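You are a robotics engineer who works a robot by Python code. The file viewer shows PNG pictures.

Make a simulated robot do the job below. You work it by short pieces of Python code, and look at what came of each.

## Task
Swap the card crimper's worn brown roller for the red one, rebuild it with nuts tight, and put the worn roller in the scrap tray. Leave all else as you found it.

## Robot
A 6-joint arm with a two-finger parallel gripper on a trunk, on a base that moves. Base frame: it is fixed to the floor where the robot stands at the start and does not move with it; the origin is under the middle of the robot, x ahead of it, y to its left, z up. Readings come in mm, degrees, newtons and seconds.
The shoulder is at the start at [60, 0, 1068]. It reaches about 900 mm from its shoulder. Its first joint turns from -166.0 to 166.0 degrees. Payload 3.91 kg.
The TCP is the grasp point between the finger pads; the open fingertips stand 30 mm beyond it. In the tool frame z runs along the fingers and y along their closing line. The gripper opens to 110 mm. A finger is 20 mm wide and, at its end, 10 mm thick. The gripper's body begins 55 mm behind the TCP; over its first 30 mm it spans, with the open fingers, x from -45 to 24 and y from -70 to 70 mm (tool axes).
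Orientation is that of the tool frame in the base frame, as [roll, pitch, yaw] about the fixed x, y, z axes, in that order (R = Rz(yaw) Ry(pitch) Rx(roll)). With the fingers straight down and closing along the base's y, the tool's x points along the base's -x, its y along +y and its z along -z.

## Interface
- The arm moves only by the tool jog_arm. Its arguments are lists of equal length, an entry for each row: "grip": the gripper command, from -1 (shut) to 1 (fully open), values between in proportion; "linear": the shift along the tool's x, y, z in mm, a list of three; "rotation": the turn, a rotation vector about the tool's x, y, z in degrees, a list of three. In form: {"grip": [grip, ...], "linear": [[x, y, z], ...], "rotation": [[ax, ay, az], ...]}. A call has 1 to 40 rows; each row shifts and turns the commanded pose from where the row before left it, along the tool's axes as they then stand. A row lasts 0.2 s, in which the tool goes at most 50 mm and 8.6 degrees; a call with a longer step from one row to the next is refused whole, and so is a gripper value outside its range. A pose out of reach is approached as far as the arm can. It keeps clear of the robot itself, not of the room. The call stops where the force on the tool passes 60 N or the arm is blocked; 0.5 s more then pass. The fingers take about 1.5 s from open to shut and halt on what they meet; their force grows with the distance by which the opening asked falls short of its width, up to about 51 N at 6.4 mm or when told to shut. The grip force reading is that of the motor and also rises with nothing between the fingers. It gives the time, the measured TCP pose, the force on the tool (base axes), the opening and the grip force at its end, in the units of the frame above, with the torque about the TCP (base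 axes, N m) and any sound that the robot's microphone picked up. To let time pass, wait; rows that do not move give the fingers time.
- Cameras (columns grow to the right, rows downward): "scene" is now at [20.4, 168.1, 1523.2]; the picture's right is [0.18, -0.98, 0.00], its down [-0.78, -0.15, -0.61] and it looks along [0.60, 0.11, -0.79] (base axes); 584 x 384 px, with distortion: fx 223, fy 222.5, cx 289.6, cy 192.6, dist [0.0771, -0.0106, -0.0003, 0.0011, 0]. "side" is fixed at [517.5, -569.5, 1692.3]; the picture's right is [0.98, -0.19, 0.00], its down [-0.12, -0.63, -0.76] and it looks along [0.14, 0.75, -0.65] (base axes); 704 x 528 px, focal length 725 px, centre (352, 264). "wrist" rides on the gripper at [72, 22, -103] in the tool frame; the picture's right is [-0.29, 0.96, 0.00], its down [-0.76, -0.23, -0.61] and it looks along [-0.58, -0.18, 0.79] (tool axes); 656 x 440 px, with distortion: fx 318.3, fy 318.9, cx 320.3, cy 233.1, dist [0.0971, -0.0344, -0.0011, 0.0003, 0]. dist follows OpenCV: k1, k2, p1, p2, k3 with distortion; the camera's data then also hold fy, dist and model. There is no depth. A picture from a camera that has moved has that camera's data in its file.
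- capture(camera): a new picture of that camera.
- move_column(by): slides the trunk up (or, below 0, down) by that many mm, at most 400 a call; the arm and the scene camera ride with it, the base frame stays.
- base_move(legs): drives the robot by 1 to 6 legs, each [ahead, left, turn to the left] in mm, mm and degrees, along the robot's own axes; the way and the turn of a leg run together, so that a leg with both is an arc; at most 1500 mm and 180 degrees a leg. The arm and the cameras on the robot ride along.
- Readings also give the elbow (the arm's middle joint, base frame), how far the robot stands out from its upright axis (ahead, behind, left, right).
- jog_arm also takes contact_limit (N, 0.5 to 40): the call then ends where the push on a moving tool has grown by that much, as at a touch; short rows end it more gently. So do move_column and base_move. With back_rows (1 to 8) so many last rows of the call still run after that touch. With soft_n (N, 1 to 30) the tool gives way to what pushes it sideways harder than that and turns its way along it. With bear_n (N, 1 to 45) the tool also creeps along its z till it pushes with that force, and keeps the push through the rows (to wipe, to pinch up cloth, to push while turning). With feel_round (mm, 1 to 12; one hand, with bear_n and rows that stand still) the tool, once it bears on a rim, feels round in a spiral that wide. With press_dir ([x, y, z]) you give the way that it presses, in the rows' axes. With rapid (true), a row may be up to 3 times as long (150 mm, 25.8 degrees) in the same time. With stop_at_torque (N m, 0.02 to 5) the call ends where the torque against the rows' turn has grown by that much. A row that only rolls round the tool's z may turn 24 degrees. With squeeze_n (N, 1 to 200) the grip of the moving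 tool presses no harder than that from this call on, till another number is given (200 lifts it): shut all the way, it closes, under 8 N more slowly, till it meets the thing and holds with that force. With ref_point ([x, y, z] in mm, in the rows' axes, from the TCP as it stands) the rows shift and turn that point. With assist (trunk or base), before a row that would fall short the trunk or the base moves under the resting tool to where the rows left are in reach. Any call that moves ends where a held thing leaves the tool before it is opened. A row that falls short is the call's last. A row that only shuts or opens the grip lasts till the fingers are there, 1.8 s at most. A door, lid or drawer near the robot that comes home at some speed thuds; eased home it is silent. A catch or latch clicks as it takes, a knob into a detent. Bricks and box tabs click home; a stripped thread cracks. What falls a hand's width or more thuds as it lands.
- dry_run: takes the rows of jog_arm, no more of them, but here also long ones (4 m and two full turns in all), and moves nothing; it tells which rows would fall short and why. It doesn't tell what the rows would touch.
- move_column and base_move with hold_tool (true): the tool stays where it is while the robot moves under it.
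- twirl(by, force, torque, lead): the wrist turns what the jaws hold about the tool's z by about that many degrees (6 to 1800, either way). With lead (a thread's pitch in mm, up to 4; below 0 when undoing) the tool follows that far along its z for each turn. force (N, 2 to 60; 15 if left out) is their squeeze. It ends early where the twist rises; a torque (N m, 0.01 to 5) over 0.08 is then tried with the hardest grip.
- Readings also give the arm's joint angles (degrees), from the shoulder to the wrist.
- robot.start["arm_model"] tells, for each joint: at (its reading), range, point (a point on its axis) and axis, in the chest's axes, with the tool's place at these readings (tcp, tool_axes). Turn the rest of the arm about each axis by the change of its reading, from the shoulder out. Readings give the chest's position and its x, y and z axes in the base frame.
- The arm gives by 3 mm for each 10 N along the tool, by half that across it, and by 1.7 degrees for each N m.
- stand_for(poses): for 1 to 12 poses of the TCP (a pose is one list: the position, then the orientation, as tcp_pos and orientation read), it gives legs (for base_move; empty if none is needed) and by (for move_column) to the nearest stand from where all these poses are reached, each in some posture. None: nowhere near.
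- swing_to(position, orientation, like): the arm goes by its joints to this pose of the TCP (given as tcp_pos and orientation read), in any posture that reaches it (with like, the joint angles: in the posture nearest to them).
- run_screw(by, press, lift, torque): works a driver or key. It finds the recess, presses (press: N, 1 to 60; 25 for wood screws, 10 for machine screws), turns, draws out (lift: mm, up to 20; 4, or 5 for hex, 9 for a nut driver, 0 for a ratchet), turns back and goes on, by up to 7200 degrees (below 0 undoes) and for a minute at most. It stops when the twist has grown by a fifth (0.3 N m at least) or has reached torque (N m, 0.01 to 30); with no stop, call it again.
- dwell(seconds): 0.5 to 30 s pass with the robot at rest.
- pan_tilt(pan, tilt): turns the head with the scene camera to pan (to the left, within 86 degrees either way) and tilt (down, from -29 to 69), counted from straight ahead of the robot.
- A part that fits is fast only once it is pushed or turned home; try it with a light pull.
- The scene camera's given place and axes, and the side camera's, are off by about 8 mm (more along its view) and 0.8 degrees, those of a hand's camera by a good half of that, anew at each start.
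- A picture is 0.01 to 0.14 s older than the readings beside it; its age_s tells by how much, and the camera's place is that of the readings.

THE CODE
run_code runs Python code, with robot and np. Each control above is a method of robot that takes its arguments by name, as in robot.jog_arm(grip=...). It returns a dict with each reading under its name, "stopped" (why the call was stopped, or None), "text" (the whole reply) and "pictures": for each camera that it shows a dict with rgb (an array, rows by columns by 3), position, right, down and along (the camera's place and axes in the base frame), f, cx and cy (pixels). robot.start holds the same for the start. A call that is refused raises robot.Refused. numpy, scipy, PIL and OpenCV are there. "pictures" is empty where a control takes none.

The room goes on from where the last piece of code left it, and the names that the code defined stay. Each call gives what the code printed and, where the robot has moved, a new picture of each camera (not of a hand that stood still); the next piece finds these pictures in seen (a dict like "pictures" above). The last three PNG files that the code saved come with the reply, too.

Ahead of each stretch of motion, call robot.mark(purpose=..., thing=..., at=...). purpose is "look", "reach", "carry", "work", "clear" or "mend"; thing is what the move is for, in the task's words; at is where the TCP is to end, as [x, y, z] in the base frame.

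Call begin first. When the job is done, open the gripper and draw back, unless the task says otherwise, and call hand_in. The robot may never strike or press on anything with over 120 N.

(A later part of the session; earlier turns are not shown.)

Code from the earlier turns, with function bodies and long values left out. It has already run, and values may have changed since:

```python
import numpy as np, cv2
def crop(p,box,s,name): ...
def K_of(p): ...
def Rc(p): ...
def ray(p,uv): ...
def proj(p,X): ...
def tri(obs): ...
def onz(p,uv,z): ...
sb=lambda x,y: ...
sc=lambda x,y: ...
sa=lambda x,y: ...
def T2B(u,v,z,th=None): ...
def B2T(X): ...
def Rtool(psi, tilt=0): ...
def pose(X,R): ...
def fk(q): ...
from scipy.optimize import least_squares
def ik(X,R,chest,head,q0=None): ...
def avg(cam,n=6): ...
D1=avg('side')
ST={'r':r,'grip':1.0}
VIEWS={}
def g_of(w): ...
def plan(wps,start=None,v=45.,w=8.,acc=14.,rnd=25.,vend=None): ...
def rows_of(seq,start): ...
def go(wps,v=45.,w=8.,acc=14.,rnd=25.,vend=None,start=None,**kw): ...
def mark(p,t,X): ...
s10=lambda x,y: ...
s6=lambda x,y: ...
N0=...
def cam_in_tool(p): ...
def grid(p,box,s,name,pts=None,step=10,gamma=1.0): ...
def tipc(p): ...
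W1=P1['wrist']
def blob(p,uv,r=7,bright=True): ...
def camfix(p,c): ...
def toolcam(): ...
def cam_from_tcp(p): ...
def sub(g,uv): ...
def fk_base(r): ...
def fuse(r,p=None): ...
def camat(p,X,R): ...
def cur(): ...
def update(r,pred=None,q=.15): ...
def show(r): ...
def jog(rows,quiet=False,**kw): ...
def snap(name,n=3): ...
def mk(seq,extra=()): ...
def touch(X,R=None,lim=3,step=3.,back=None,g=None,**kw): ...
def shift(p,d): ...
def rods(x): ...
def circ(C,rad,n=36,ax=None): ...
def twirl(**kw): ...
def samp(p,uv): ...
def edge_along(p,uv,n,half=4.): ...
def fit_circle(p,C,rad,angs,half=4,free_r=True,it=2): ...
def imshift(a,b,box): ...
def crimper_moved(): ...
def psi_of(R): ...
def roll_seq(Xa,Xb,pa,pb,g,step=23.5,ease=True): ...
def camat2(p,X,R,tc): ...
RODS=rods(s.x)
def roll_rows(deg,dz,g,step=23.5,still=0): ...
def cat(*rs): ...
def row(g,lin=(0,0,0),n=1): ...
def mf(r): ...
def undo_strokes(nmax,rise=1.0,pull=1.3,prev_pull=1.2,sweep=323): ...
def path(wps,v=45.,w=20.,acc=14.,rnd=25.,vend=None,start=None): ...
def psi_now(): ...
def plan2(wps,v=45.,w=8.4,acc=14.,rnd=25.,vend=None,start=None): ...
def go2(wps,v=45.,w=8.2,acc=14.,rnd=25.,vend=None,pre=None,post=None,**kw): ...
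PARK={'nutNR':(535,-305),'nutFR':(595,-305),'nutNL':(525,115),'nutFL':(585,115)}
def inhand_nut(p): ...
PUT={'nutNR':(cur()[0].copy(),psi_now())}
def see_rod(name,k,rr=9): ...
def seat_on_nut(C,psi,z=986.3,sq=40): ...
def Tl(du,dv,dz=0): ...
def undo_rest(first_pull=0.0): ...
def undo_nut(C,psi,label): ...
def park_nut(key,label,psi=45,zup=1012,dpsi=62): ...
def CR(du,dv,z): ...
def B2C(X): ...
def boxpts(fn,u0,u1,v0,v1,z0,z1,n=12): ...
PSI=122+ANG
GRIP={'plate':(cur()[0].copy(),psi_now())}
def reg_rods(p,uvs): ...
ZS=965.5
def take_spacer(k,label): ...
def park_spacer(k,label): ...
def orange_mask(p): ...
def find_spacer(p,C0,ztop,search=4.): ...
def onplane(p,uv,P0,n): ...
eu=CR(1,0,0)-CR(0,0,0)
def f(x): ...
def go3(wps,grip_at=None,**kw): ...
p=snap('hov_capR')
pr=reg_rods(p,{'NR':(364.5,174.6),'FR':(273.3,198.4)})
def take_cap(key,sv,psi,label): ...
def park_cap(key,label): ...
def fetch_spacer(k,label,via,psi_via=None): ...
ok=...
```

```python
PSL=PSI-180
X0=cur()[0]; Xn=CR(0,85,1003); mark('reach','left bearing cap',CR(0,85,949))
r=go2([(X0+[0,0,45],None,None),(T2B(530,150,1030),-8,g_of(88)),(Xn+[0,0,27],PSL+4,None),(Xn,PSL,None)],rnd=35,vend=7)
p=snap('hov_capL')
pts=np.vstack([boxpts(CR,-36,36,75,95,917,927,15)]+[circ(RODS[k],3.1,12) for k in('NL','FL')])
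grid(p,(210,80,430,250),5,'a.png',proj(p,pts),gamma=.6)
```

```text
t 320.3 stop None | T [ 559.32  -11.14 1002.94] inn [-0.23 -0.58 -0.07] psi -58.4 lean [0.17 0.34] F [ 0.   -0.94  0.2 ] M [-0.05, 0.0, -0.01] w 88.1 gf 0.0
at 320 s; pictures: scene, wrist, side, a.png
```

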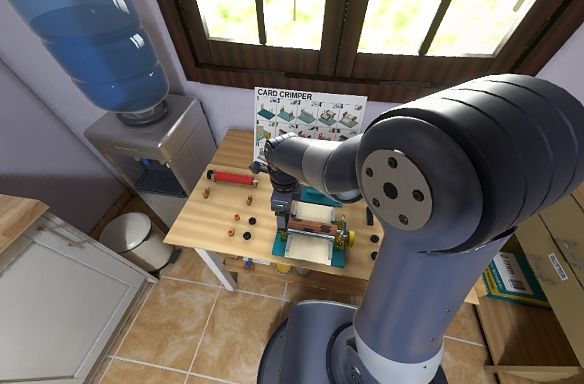

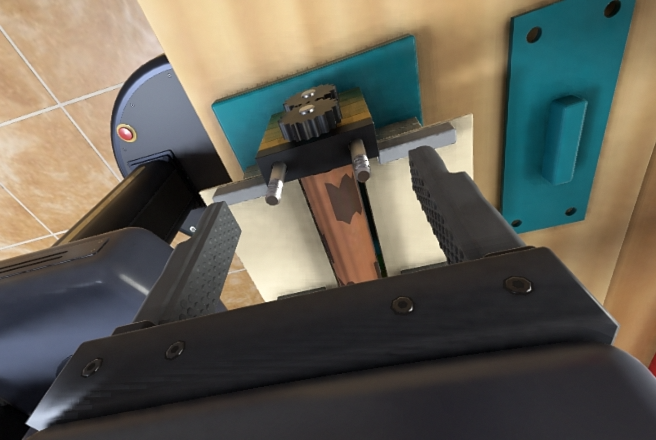

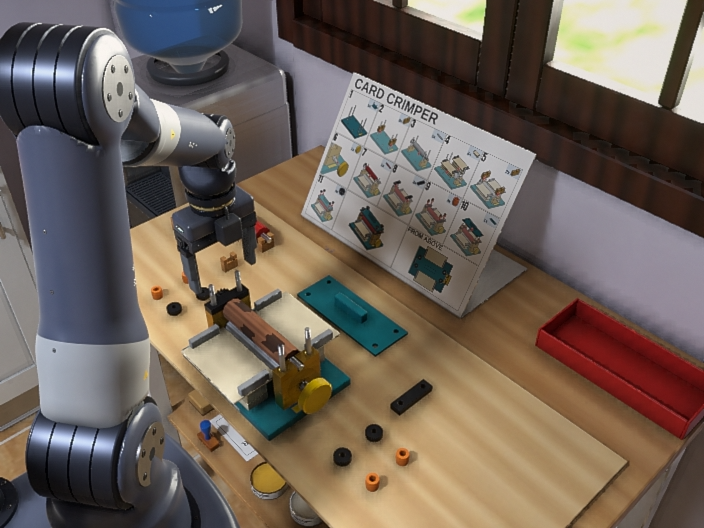

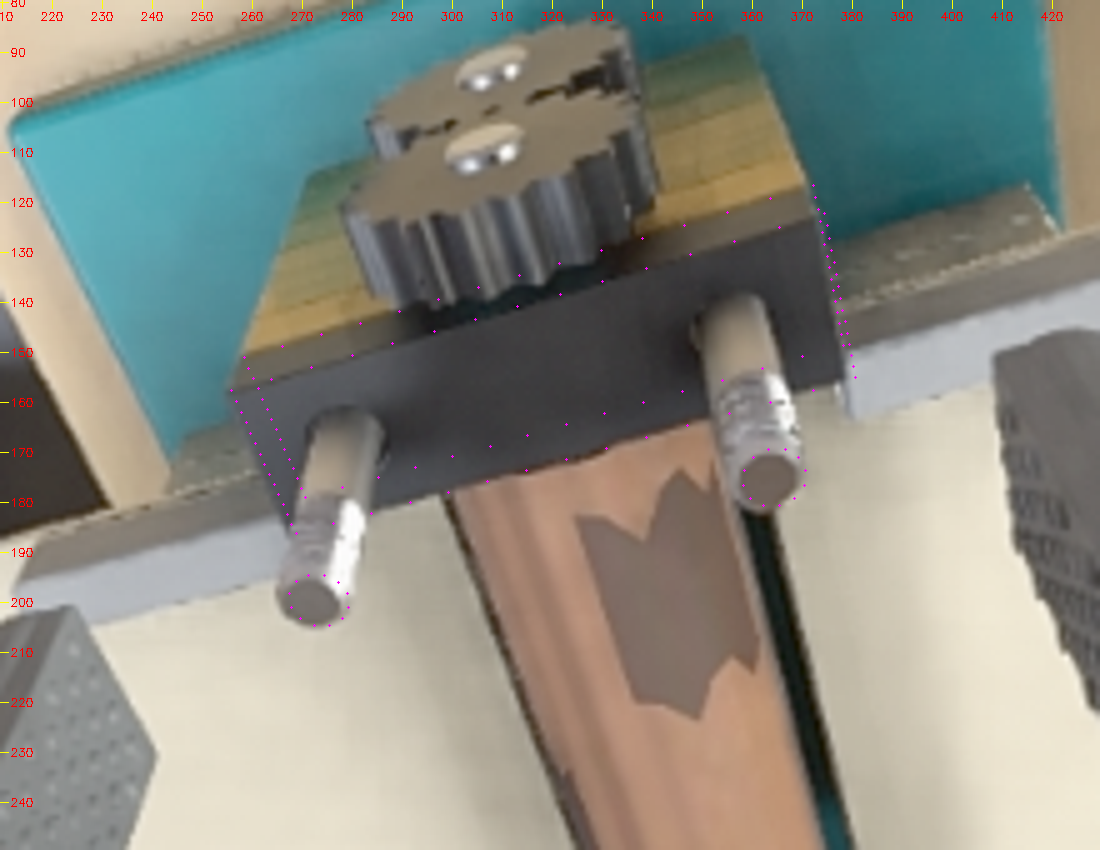

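```python
pr=reg_rods(p,{'NL':(271.6,199.7),'FL':(363.2,175.6)}); ST['est']=((pr['X']+cur()[0])/2,pr['R'])
ok=take_cap('capL',85,PSL,'left bearing cap')
if ok: ok=park_cap('capL','left bearing cap')
print(ok)
```

```text
rod offs [array([-0.88,  0.13]), array([-0.56, -0.16])]
t 323.1 stop None | T [559.59 -10.48 949.3 ] inn [ 0.11  0.21 -0.01] psi -58.0 lean [ 0.11 -0.03] F [-0.03  0.14  1.5 ] M [-0.01, -0.01, 0.01] w 71.6 gf 16.3
    ['mean force: [0.29, 0.79, 1.66]']
t 325.9 stop None | T [ 559.07   -9.85 1006.43] inn [-1.19  1.21  0.31] psi -57.9 lean [ 0.14 -0.04] F [ 0.88 -0.67  0.9 ] M [-0.03, -0.01, -0.01] w 71.6 gf 16.3
t 330.4 stop stopped in row 6: the force on the tool changed by as much as was asked; the commanded pose now lies on the row's line, as far along as the tool got | T [689.64  74.92 860.94] inn None psi -57.8 lean [ 0.14 -0.03] F [0.49 0.4  0.6 ] M [0.02, -0.02, 0.0] w 71.6 gf 16.9
    ["stopped in row 6: the force on the tool changed by as much as was asked; the commanded pose now lies on the row's line, as far along as the tool got"]
True
at 331 s; pictures: scene, wrist, side, a.png, b.png
```

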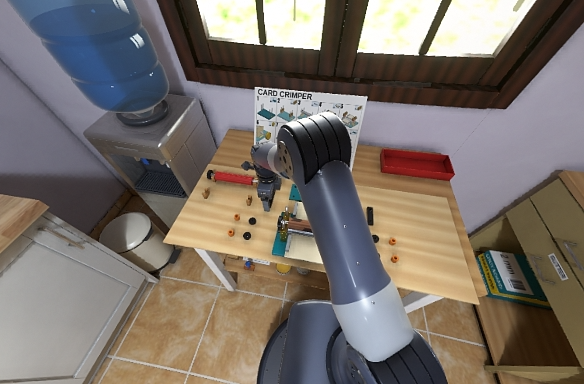

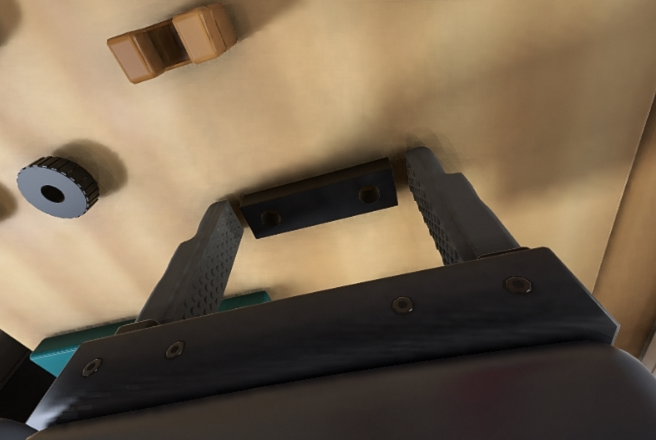

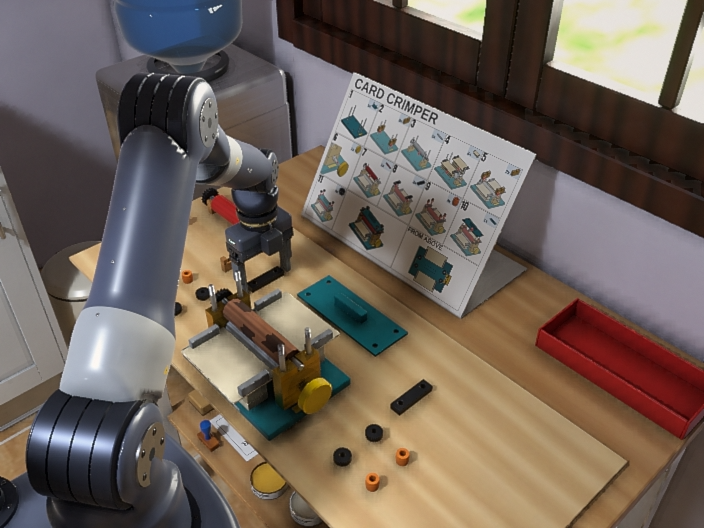

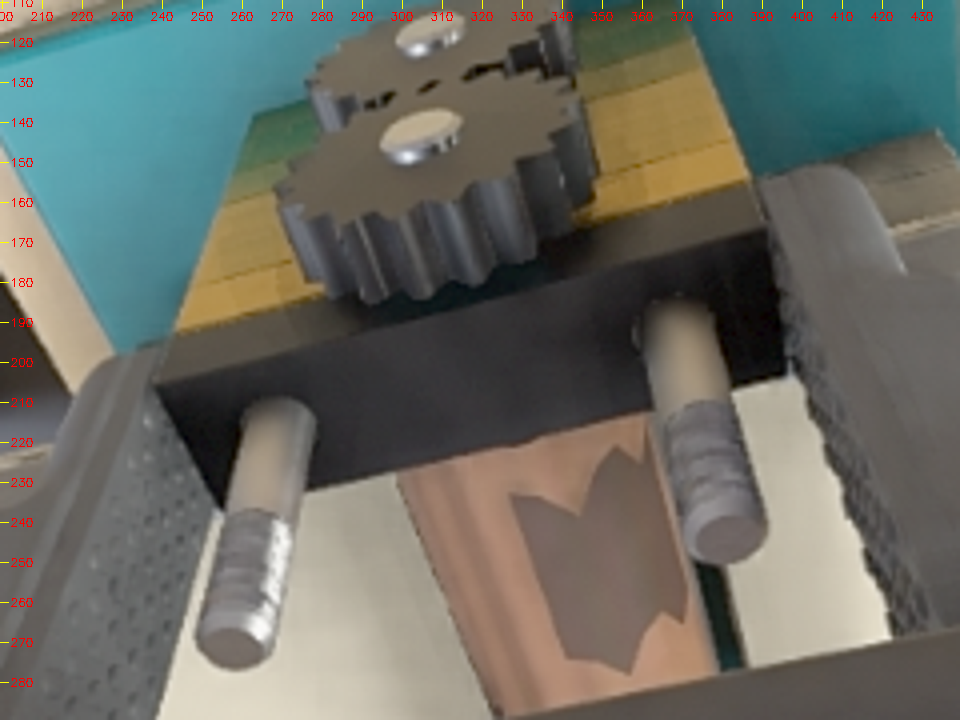

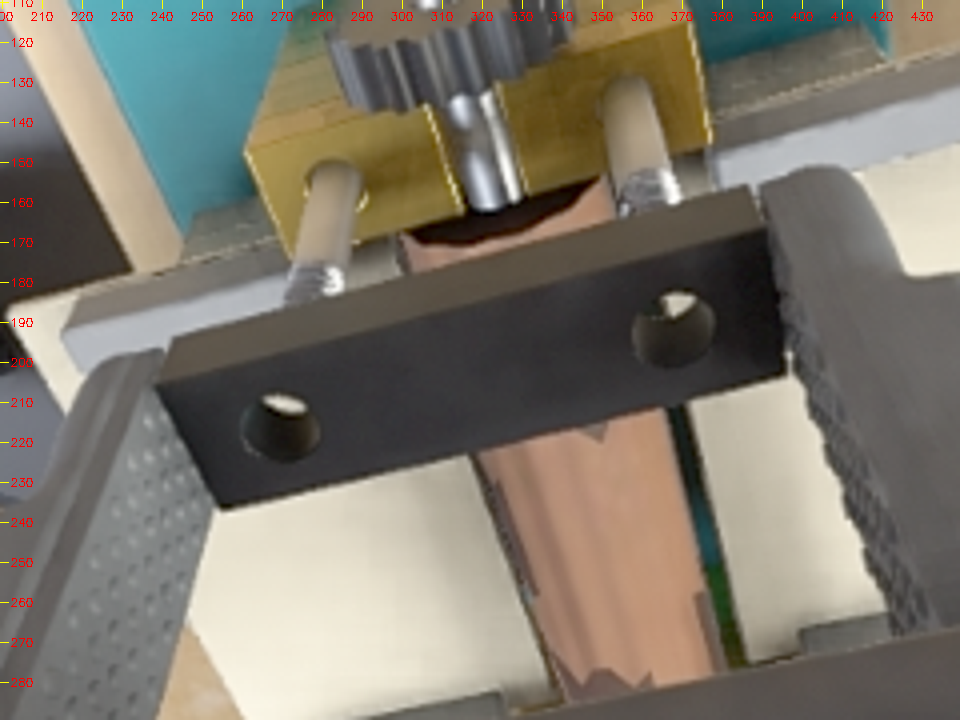

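```python
D2=avg('side',4); S2=avg('scene',4)
ZT=828.5
KP={k:np.r_[PUT[k][0][:2],ZT+(13 if k[:3]=='nut' else 20)] for k in PUT if k[:2] in('nu','sp')}
allp=np.array(list(KP.values())+list(RODS.values()))
grid(D2,(140,240,450,510),4,'a.png',proj(D2,allp),20)
grid(S2,(190,140,470,280),4.5,'b.png',proj(S2,allp),20)
grid(D1,(520,280,704,450),6,'c.png',None,10)
print({k:(proj(D2,v)[0],proj(S2,v)[0]) for k,v in KP.items()})
```

```text
{'nutNR': (array([341.57, 451.73]), array([380.09, 255.74])), 'nutFR': (array([373.29, 427.82]), array([378.98, 238.17])), 'nutFL': (array([202.3 , 287.05]), array([254.99, 220.36])), 'nutNL': (array([172.85, 302.91]), array([250.  , 235.65])), 'spFR': (array([401.65, 449.21]), array([398.17, 240.38])), 'spNR': (array([370.84, 474.92]), array([400.8 , 258.28])), 'spFL': (array([184.04, 268.04]), array([238.85, 216.56])), 'spNL': (array([154.72, 283.64]), array([233.29, 231.97]))}
at 331 s; pictures: a.png, b.png, c.png
```

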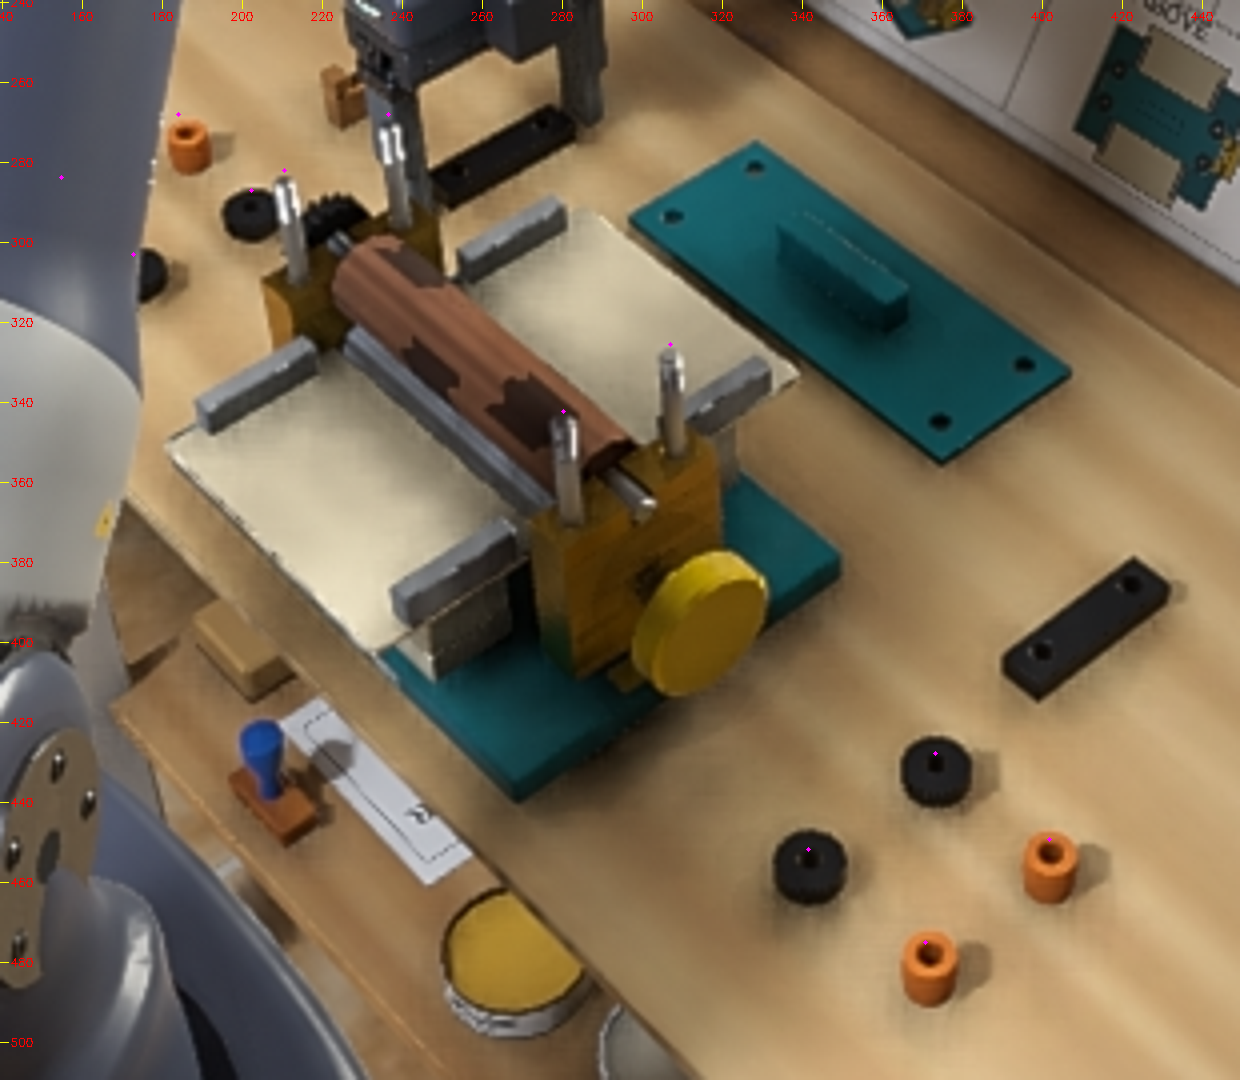

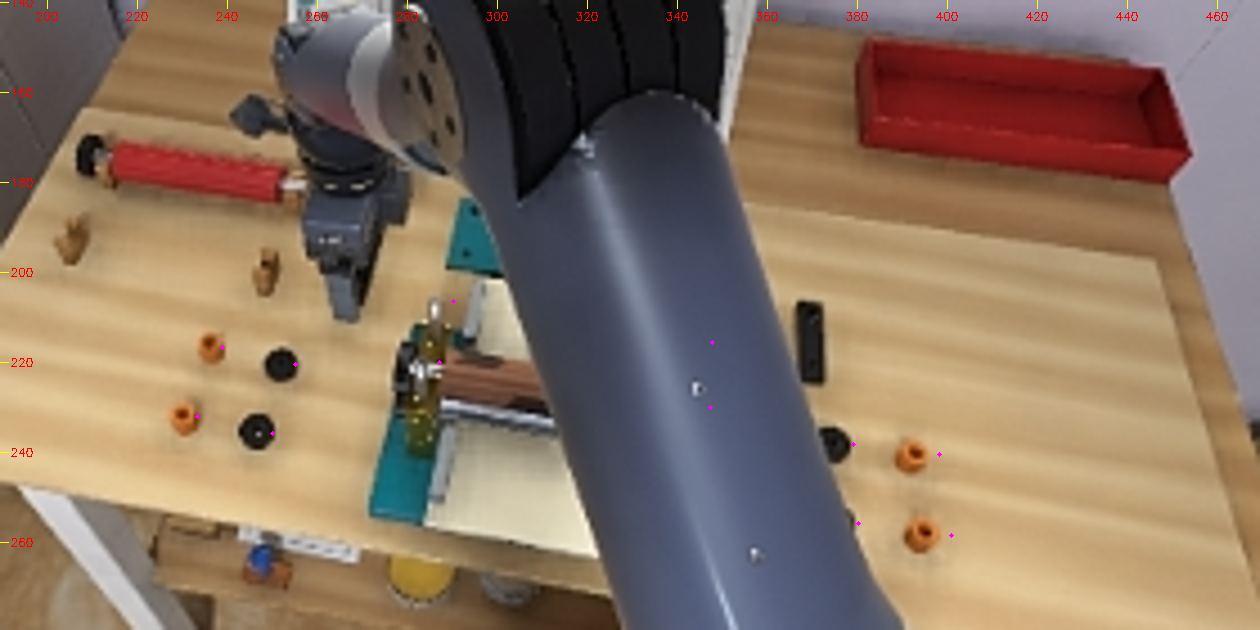

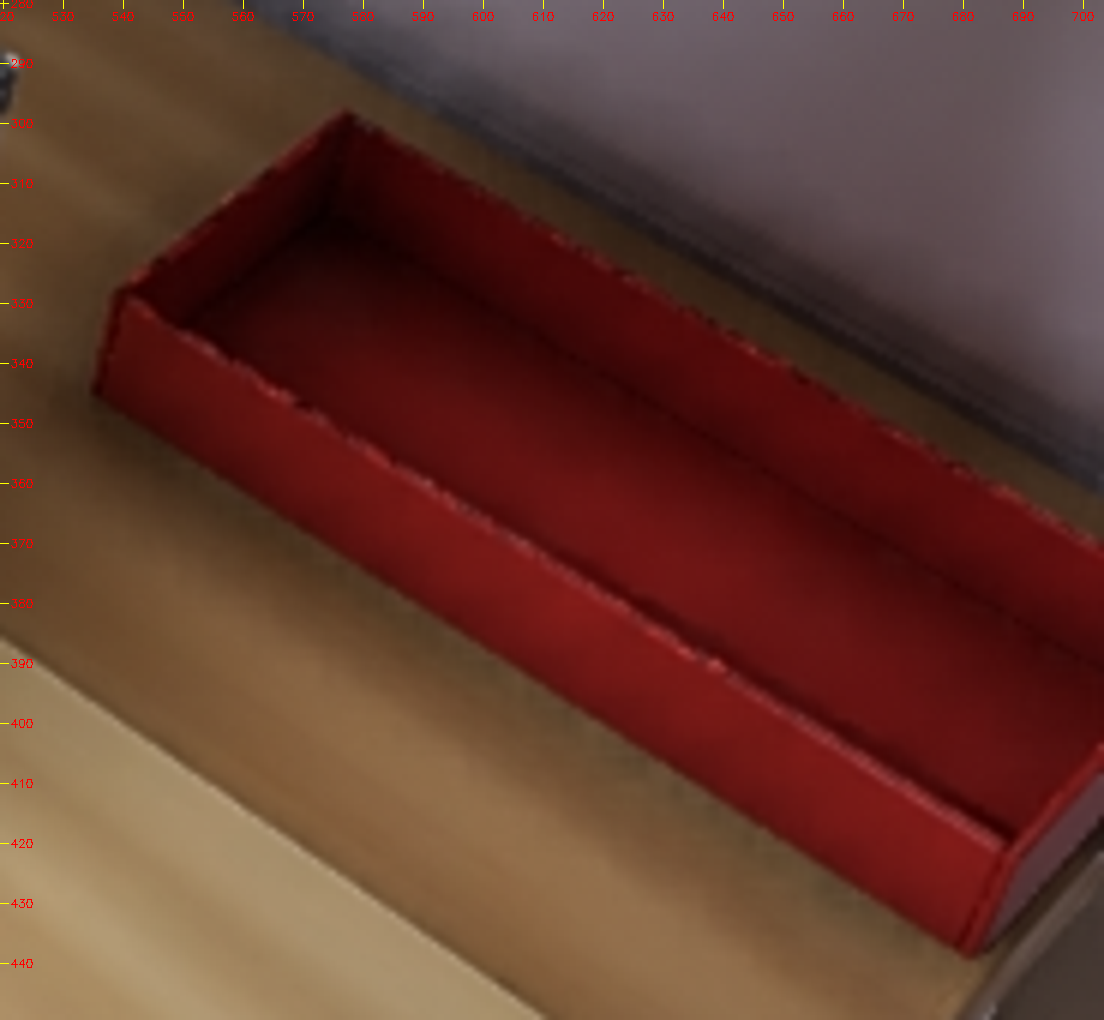

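```python
da=lambda x,y:(140+x/4-.5,240+y/4-.5); sb2=lambda x,y:(190+x/4.5-.5,140+y/4.5-.5)
od=[(KP['spFL'],da(189,133)),(KP['nutFL'],da(250,209)),(KP['nutFR'],da(936,764)),(KP['nutNR'],da(809,858)),(KP['spFR'],da(1050,852)),(KP['spNR'],da(929,953))]+[(RODS[k],N0[k][0][1]) for k in RODS]
pc=B2T(PUT['plate'][0])
od+=[(T2B(pc[0]+a,pc[1]+b,834.5),da(*uv)) for a,b,uv in[(-24,85,(673,216)),(24,85,(755,167)),(-24,-85,(940,422)),(24,-85,(1024,365))]]
os_=[(KP[k],sb2(*uv)) for k,uv in{'spFL':(210,345),'spNL':(183,416),'nutFL':(281,364),'nutNL':(257,432),'spFR':(914,453),'spNR':(925,533),'nutFR':(835,443)}.items()]+[(RODS[k],N0[k][1][1]) for k in RODS]
def pnp(p,o):
    s=least_squares(lambda c:np.r_[np.concatenate([(proj(camfix(p,c),X)[0]-uv)/.5 for X,uv in o]),c[:3]/[8,8,14],c[3:]/.7],np.zeros(6)); print(s.x,np.abs(s.fun[:-6]).mean()*.5); return s.x
CD=pnp(D2,od);CS=pnp(S2,os_); Dc=camfix(D2,CD);Sc=camfix(S2,CS)
tc=lambda x,y:(520+x/6-.5,280+y/6-.5)
for k,a,b in[('NLtop',tc(120,290),sb2(868,118)),('NLbot',tc(96,392),sb2(860,144)),('FLtop',tc(347,110),sb2(865,39)),('NRtop',tc(1008,855),sb2(1191,155)),('NRbot',tc(972,960),sb2(1170,182)),('boardFR',(627,462),sb2(1157,260)),('redend',sb(537,315),sb2(303,187))]:
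    X,e=tri([(Dc,a),(Sc,b)]); print(k,B2T(X),e)
print('FRtop',B2T(onz(Sc,sb2(1163,68),860)))
W1c=camat(W1,*fuse({'tcp_pos':W1['X'],'orientation':W1['R'].as_euler('xyz',degrees=True)},W1))
for k,a,b in[('NLtop',(399,262),tc(120,290)),('NLbot',(398,245),tc(96,392)),('NRtop',(256,292),tc(1008,855)),('NRbot',(259,276),tc(972,960))]:
    X,e=tri([(W1c,a),(Dc,b)]); print('w',k,B2T(X),e)
grid(D2,(160,175,290,285),9,'a.png',None,10)
grid(VIEWS['grip_spFL'],(500,130,656,300),6,'b.png',None,10)
grid(W1c,(240,230,420,310),6,'c.png',None,10,gamma=.7)
```

```text
[ 6.48  6.52 -1.17  0.56 -0.33  0.26] 0.35790198633937415
[10.99  3.68 -8.27  0.31  0.09 -0.12] 0.2222186778414332
NLtop [ 929.1  -348.26  855.64] [1.7, 1.7]
NLbot [ 924.18 -350.94  823.9 ] [3.4, 3.4]
FLtop [1033.04 -349.95  859.69] [3.0, 3.0]
NRtop [ 919.26 -606.76  864.36] [2.4, 2.4]
NRbot [ 918.83 -609.26  828.61] [3.4, 3.4]
boardFR [ 824.24 -577.53  831.17] [2.2, 2.2]
redend [753.8  142.58 853.09] [1.9, 1.9]
FRtop [1040.03 -613.41  860.  ]
w NLtop [ 910.04 -357.92  873.48] [0.1, 0.1]
w NLbot [ 922.07 -350.94  820.58] [0.4, 0.4]
w NRtop [ 919.96 -606.58  860.93] [0.6, 0.6]
w NRbot [ 921.69 -608.52  820.36] [0.0, 0.0]
at 331 s; pictures: a.png, b.png, c.png
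```

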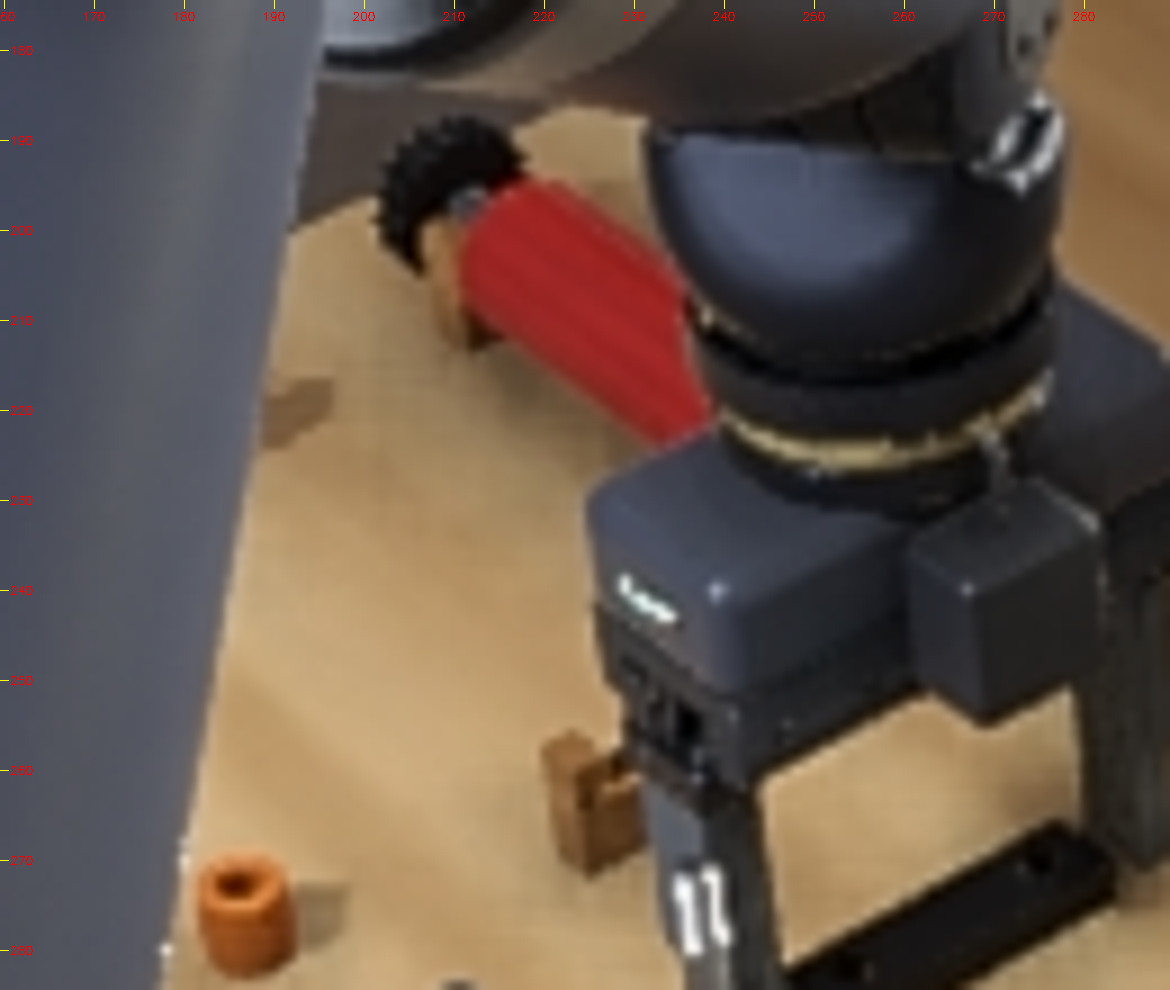

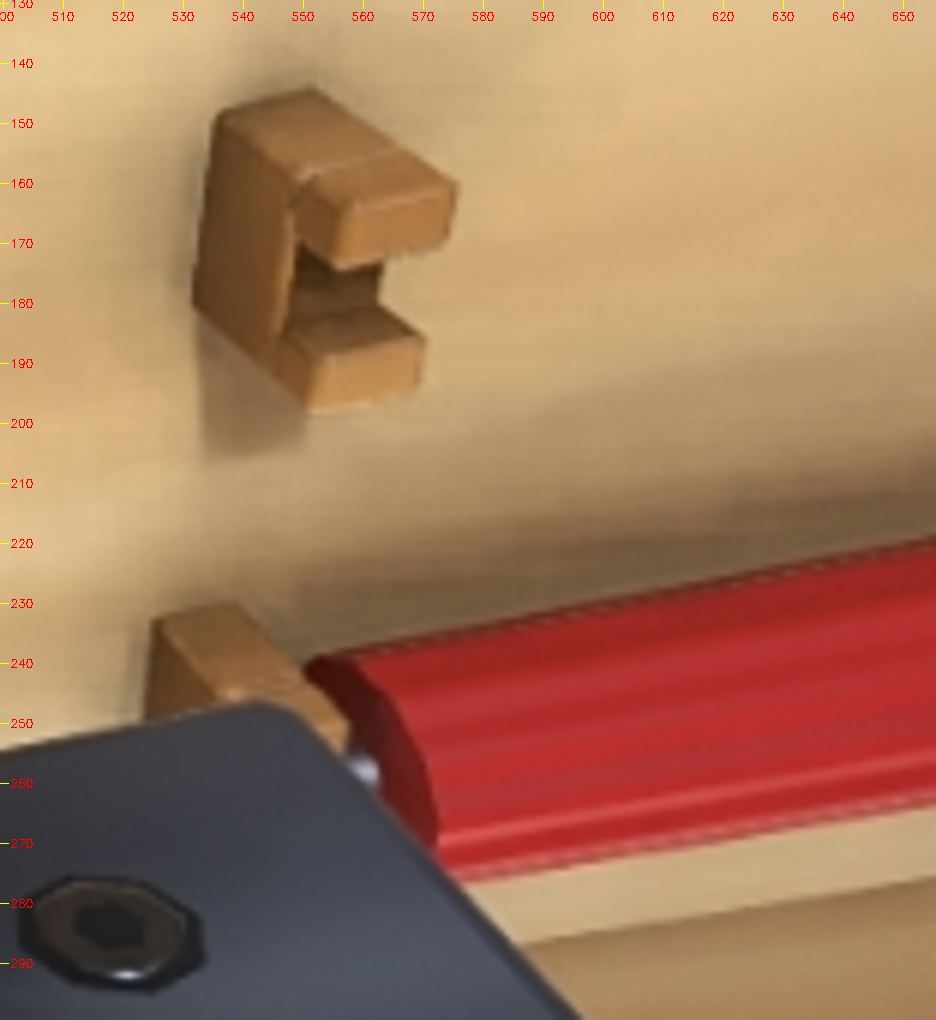

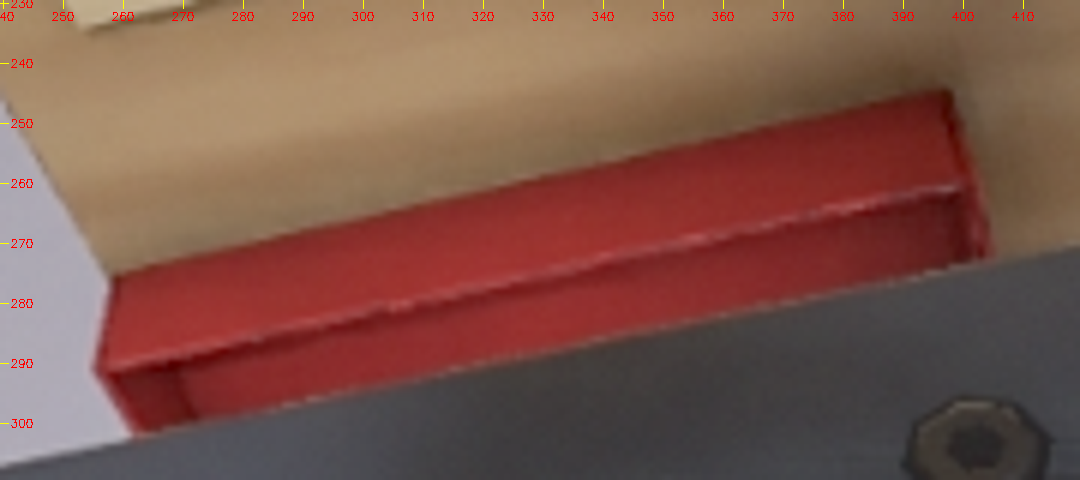

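```python
def regv(n,uvs,zfree=True):
    """refit a view's pose on known points"""
    v=VIEWS[n]
    s=least_squares(lambda d:np.r_[np.concatenate([(proj(shift(v,d),X)[0]-uv)/.4 for X,uv in uvs]),d[:3]/1.,d[3:]/.15],np.zeros(6)); print(n,B2T(s.x[:3]),s.x[3:],np.abs(s.fun[:-6]).max()*.4); return shift(v,s.x)
g4=lambda x,y:(200+x/4-.5,110+y/4-.5)
vR=regv('grip_capR',[(RODS['FR'],g4(234,644)),(RODS['NR'],g4(724,539)),(CR(-36,-95,917),g4(746,183)),(CR(36,-95,917),g4(174,335))])
vL=regv('grip_capL',[(RODS['NL'],g4(233,645)),(RODS['FL'],g4(726,540)),(CR(36,95,917),g4(748,182)),(CR(-36,95,917),g4(173,335))])
uR=regv('up_capR',[(CR(-36,-95,917),g4(698,25)),(CR(36,-95,917),g4(243,150)),(CR(-36,-75,917),g4(709,143))])
uL=regv('up_capL',[(CR(-36,95,917),g4(246,150)),(CR(36,75,917),g4(712,143))])
print('axle R end',[B2C(x) if i==0 else x for i,x in enumerate(tri([(vR,g4(444,233)),(uR,g4(453,72)),(Dc,da(648,509))]))])
print('axle L end',B2C(onplane(vL,g4(421,128),CR(0,0,0),eu)))
for nm,v,pts in[('uR',uR,[g4(470,248),g4(478,213),g4(394,235),g4(594,176)]),('uL',uL,[g4(478,245),g4(488,213),g4(400,232),g4(606,174)])]:
    for q in pts[:2]: print(nm,B2C(onplane(v,q,CR(0,0,0),eu)))
def cyl_pts(p,A,B,rad,n=12):
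    ax=(B-A)/np.linalg.norm(B-A); d=p['position']-A; d=d-ax*(d@ax); D=np.linalg.norm(d); e1=d/D; e2=np.cross(ax,e1); c=rad/D; s_=np.sqrt(1-c*c)
    return np.array([A+(B-A)*t+rad*(c*e1+sg*s_*e2) for sg in(-1,1) for t in np.linspace(0,1,n)])
def ring(C,ax,rad,n=24):
    ax=ax/np.linalg.norm(ax); e1=np.cross(ax,[0,0,1.]);e1/=np.linalg.norm(e1);e2=np.cross(ax,e1); t=np.linspace(0,2*np.pi,n,endpoint=False); return C+rad*(np.cos(t)[:,None]*e1+np.sin(t)[:,None]*e2)
def roller_pts(p,fn,rad=18,hb=73):
    ax=fn(1)-fn(0)
    return np.vstack([cyl_pts(p,fn(-hb),fn(hb),rad,20),ring(fn(-hb),ax,rad),ring(fn(hb),ax,rad),ring(fn(-97),ax,5,12),ring(fn(98),ax,20),ring(fn(108),ax,20)])
fn=lambda s:CR(0,s,910)
grid(uR,(270,100,390,290),5,'a.png',proj(uR,roller_pts(uR,fn)),gamma=.6)
grid(uL,(270,80,390,290),5,'b.png',proj(uL,roller_pts(uL,fn)),gamma=.6)
gF=regv('grip_spFL',[(RODS['FL'],(319.8,237)),(RODS['NL'],(280,126.5))])
grid(gF,(0,50,380,260),3.3,'c.png',proj(gF,roller_pts(gF,fn)),20,gamma=.6)
```

```text
grip_capR [-0.43 -0.84  1.01] [0.02 0.07 0.13] 0.8992159194572196
grip_capL [-0.2   0.3   1.09] [-0.06 -0.02  0.1 ] 0.7558814260790996
up_capR [ 0.21 -0.11  0.88] [ 0.05 -0.02  0.24] 1.4964630516346347
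up_capL [-0.34 -0.48  1.99] [-0.02 -0.01 -0.03] 0.4810201184037055
axle R end [array([  0.74, -96.46, 911.76]), [0.5, 0.3, 0.3]]
axle L end [ -0.   107.43 905.28]
uR [  0.   -88.15 956.99]
uR [  0.   -84.8  939.42]
uL [ -0.    85.14 951.41]
uL [ -0.    79.83 930.14]
grip_spFL [ 0.33 -0.7   0.06] [-0.02  0.03  0.13] 0.4114321590840291
at 331 s; pictures: a.png, b.png, c.png
```

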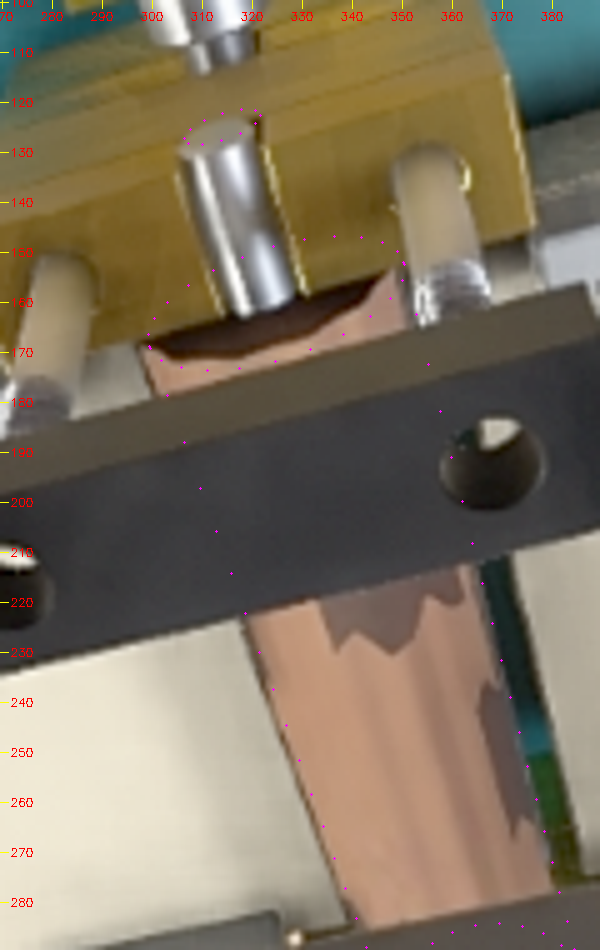

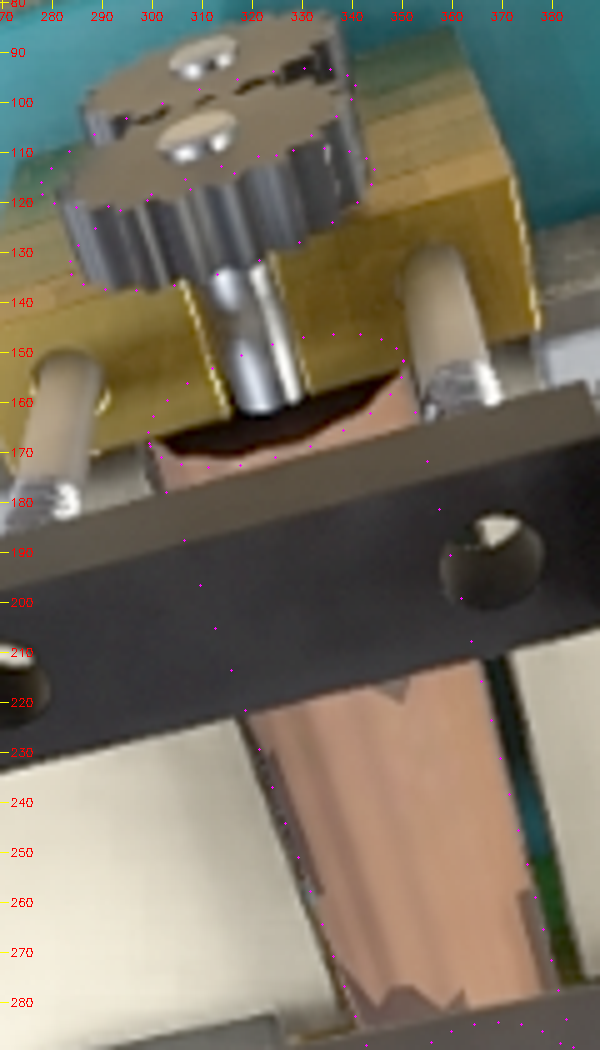

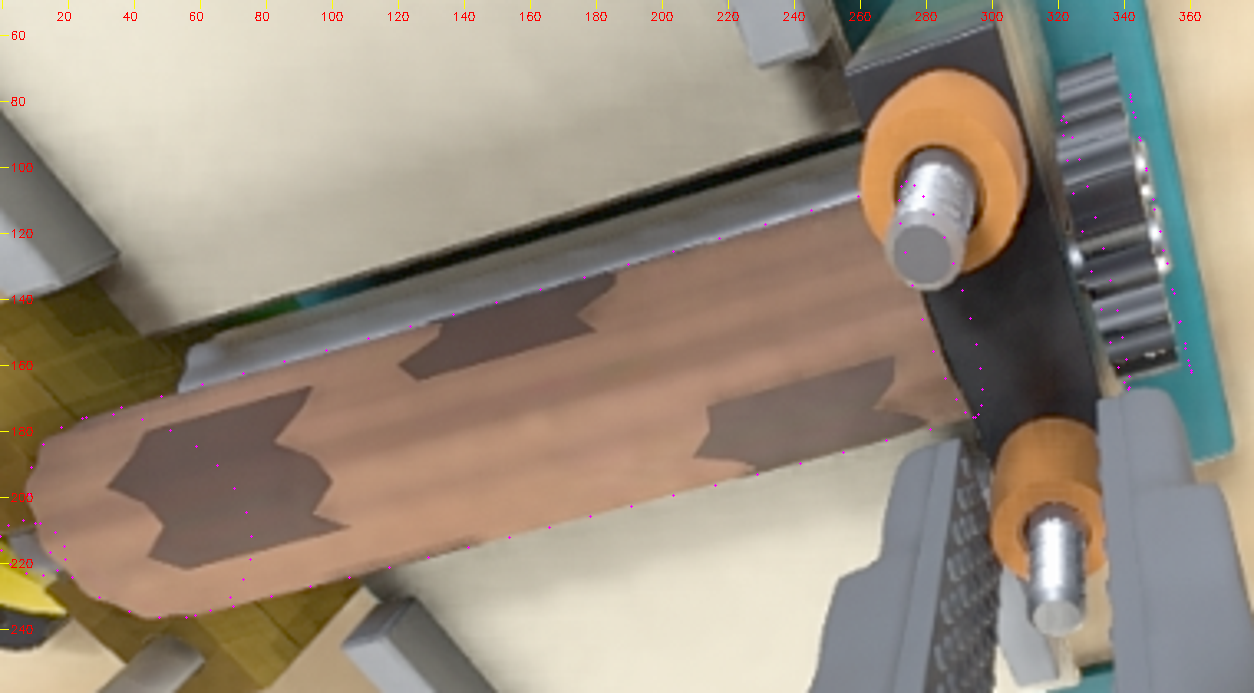

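```python
X0=cur()[0]; Xn=CR(0,6,975); mark('reach','worn brown roller',CR(0,6,934.5))
r=go2([(X0+[0,0,45],None,None),(T2B(680,45,1022),None,g_of(52)),(CR(0,6,1022),PSL,None),(Xn,PSL,None)],rnd=35,vend=7)
p=snap('hov_worn'); print(r['joint angles'])
pts=np.vstack([roller_pts(p,fn),boxpts(CR,-36,36,75,95,917,917,15),boxpts(CR,-36,36,-95,-75,917,917,15)]+[circ(RODS[k],3.1,12) for k in RODS])
grid(p,(170,0,450,310),3.5,'a.png',proj(p,pts),20,gamma=.7)
```

```text
t 335.1 stop None | T [560.44 -90.58 977.89] inn [ 1.2  -0.98  2.89] psi -58.2 lean [-0.33 -0.2 ] F [-0.52  0.68 -1.4 ] M [0.01, 0.02, 0.01] w 53.0 gf 0.0
[-27.1, 21.4, 0.0, 107.8, 0.0, 51.1, 117.0]
at 335 s; pictures: scene, wrist, side, a.png
```

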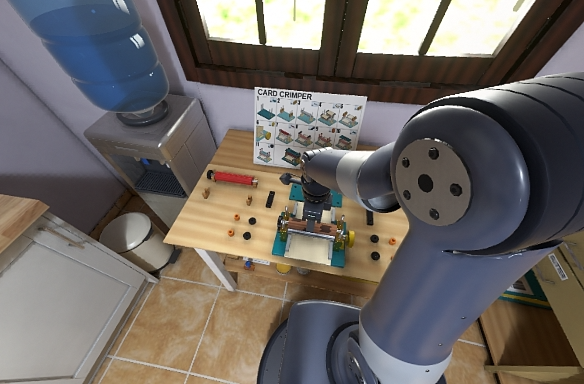

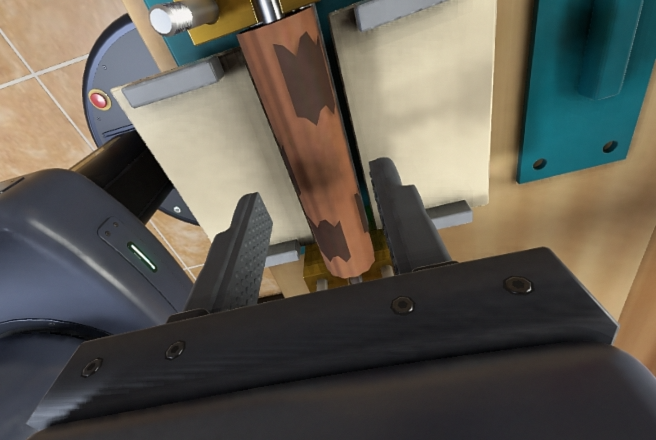

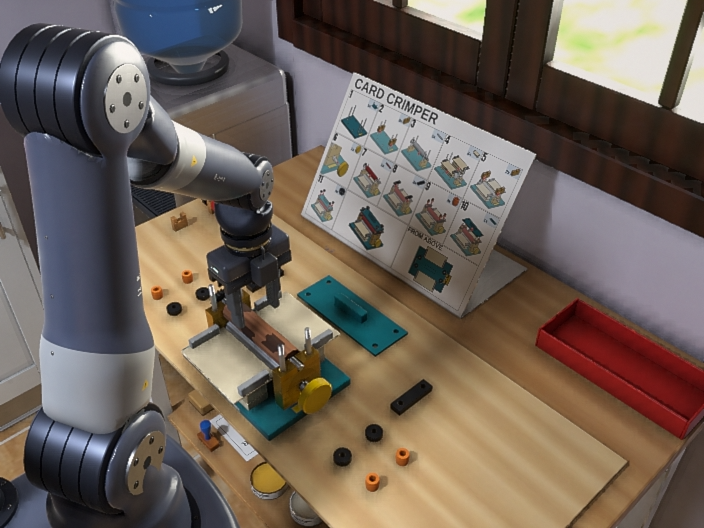

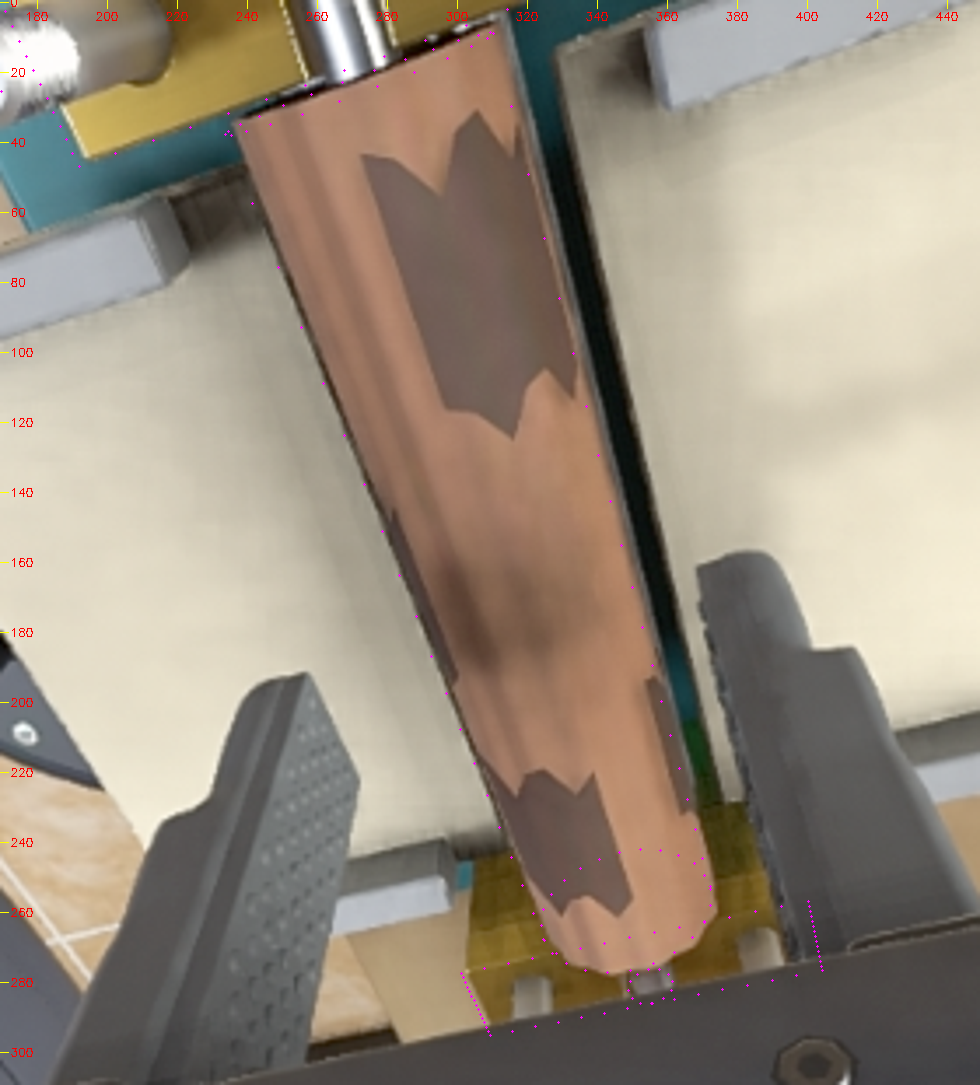

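```python
ST['est']=(cur()[0]+T2B(-.9,-.5,-.5),cur()[1])
X=CR(0,6,934.5); seq=plan2([(X,PSL,None)],v=16,acc=8,vend=5)
r=jog(cat(mk(seq),row(-1.),row(-1.,n=2)),squeeze_n=35); p=snap('grip_worn'); GRIP['worn']=(cur()[0].copy(),psi_now()); print(r['trunk travel left (down, up)'])
grid(p,(150,0,450,310),3,'a.png',proj(p,roller_pts(p,fn)),20,gamma=.7)
if not r['stopped'] and 32<r['width']<38:
    mark('carry','worn brown roller',T2B(976,-472,868)); d=mf(r)*.15
    r=jog(cat(row(-1.,Tl(d[0],d[1],2)),row(-1.,(0,0,-5),n=5)),contact_limit=22); p=snap('up_worn')
    grid(p,(150,0,450,310),3,'b.png',None,20,gamma=.7)
```

```text
t 337.9 stop None | T [559.08 -88.85 933.72] inn [-0.3   1.36 -1.43] psi -58.2 lean [-0.04  0.12] F [-0.4   0.49  1.5 ] M [0.24, 0.12, 0.03] w 34.4 gf 34.4
    ['mean force: [-0.14, 0.94, 1.37]']
[-508.0, 82.0]
t 339.6 stop None | T [559.11 -88.48 960.14] inn [-0.1   0.73 -1.42] psi -58.2 lean [-0.05  0.11] F [ 0.03 -0.14 -3.1 ] M [0.02, -0.03, -0.04] w 34.4 gf 34.3
at 340 s; pictures: scene, wrist, side, a.png, b.png
```

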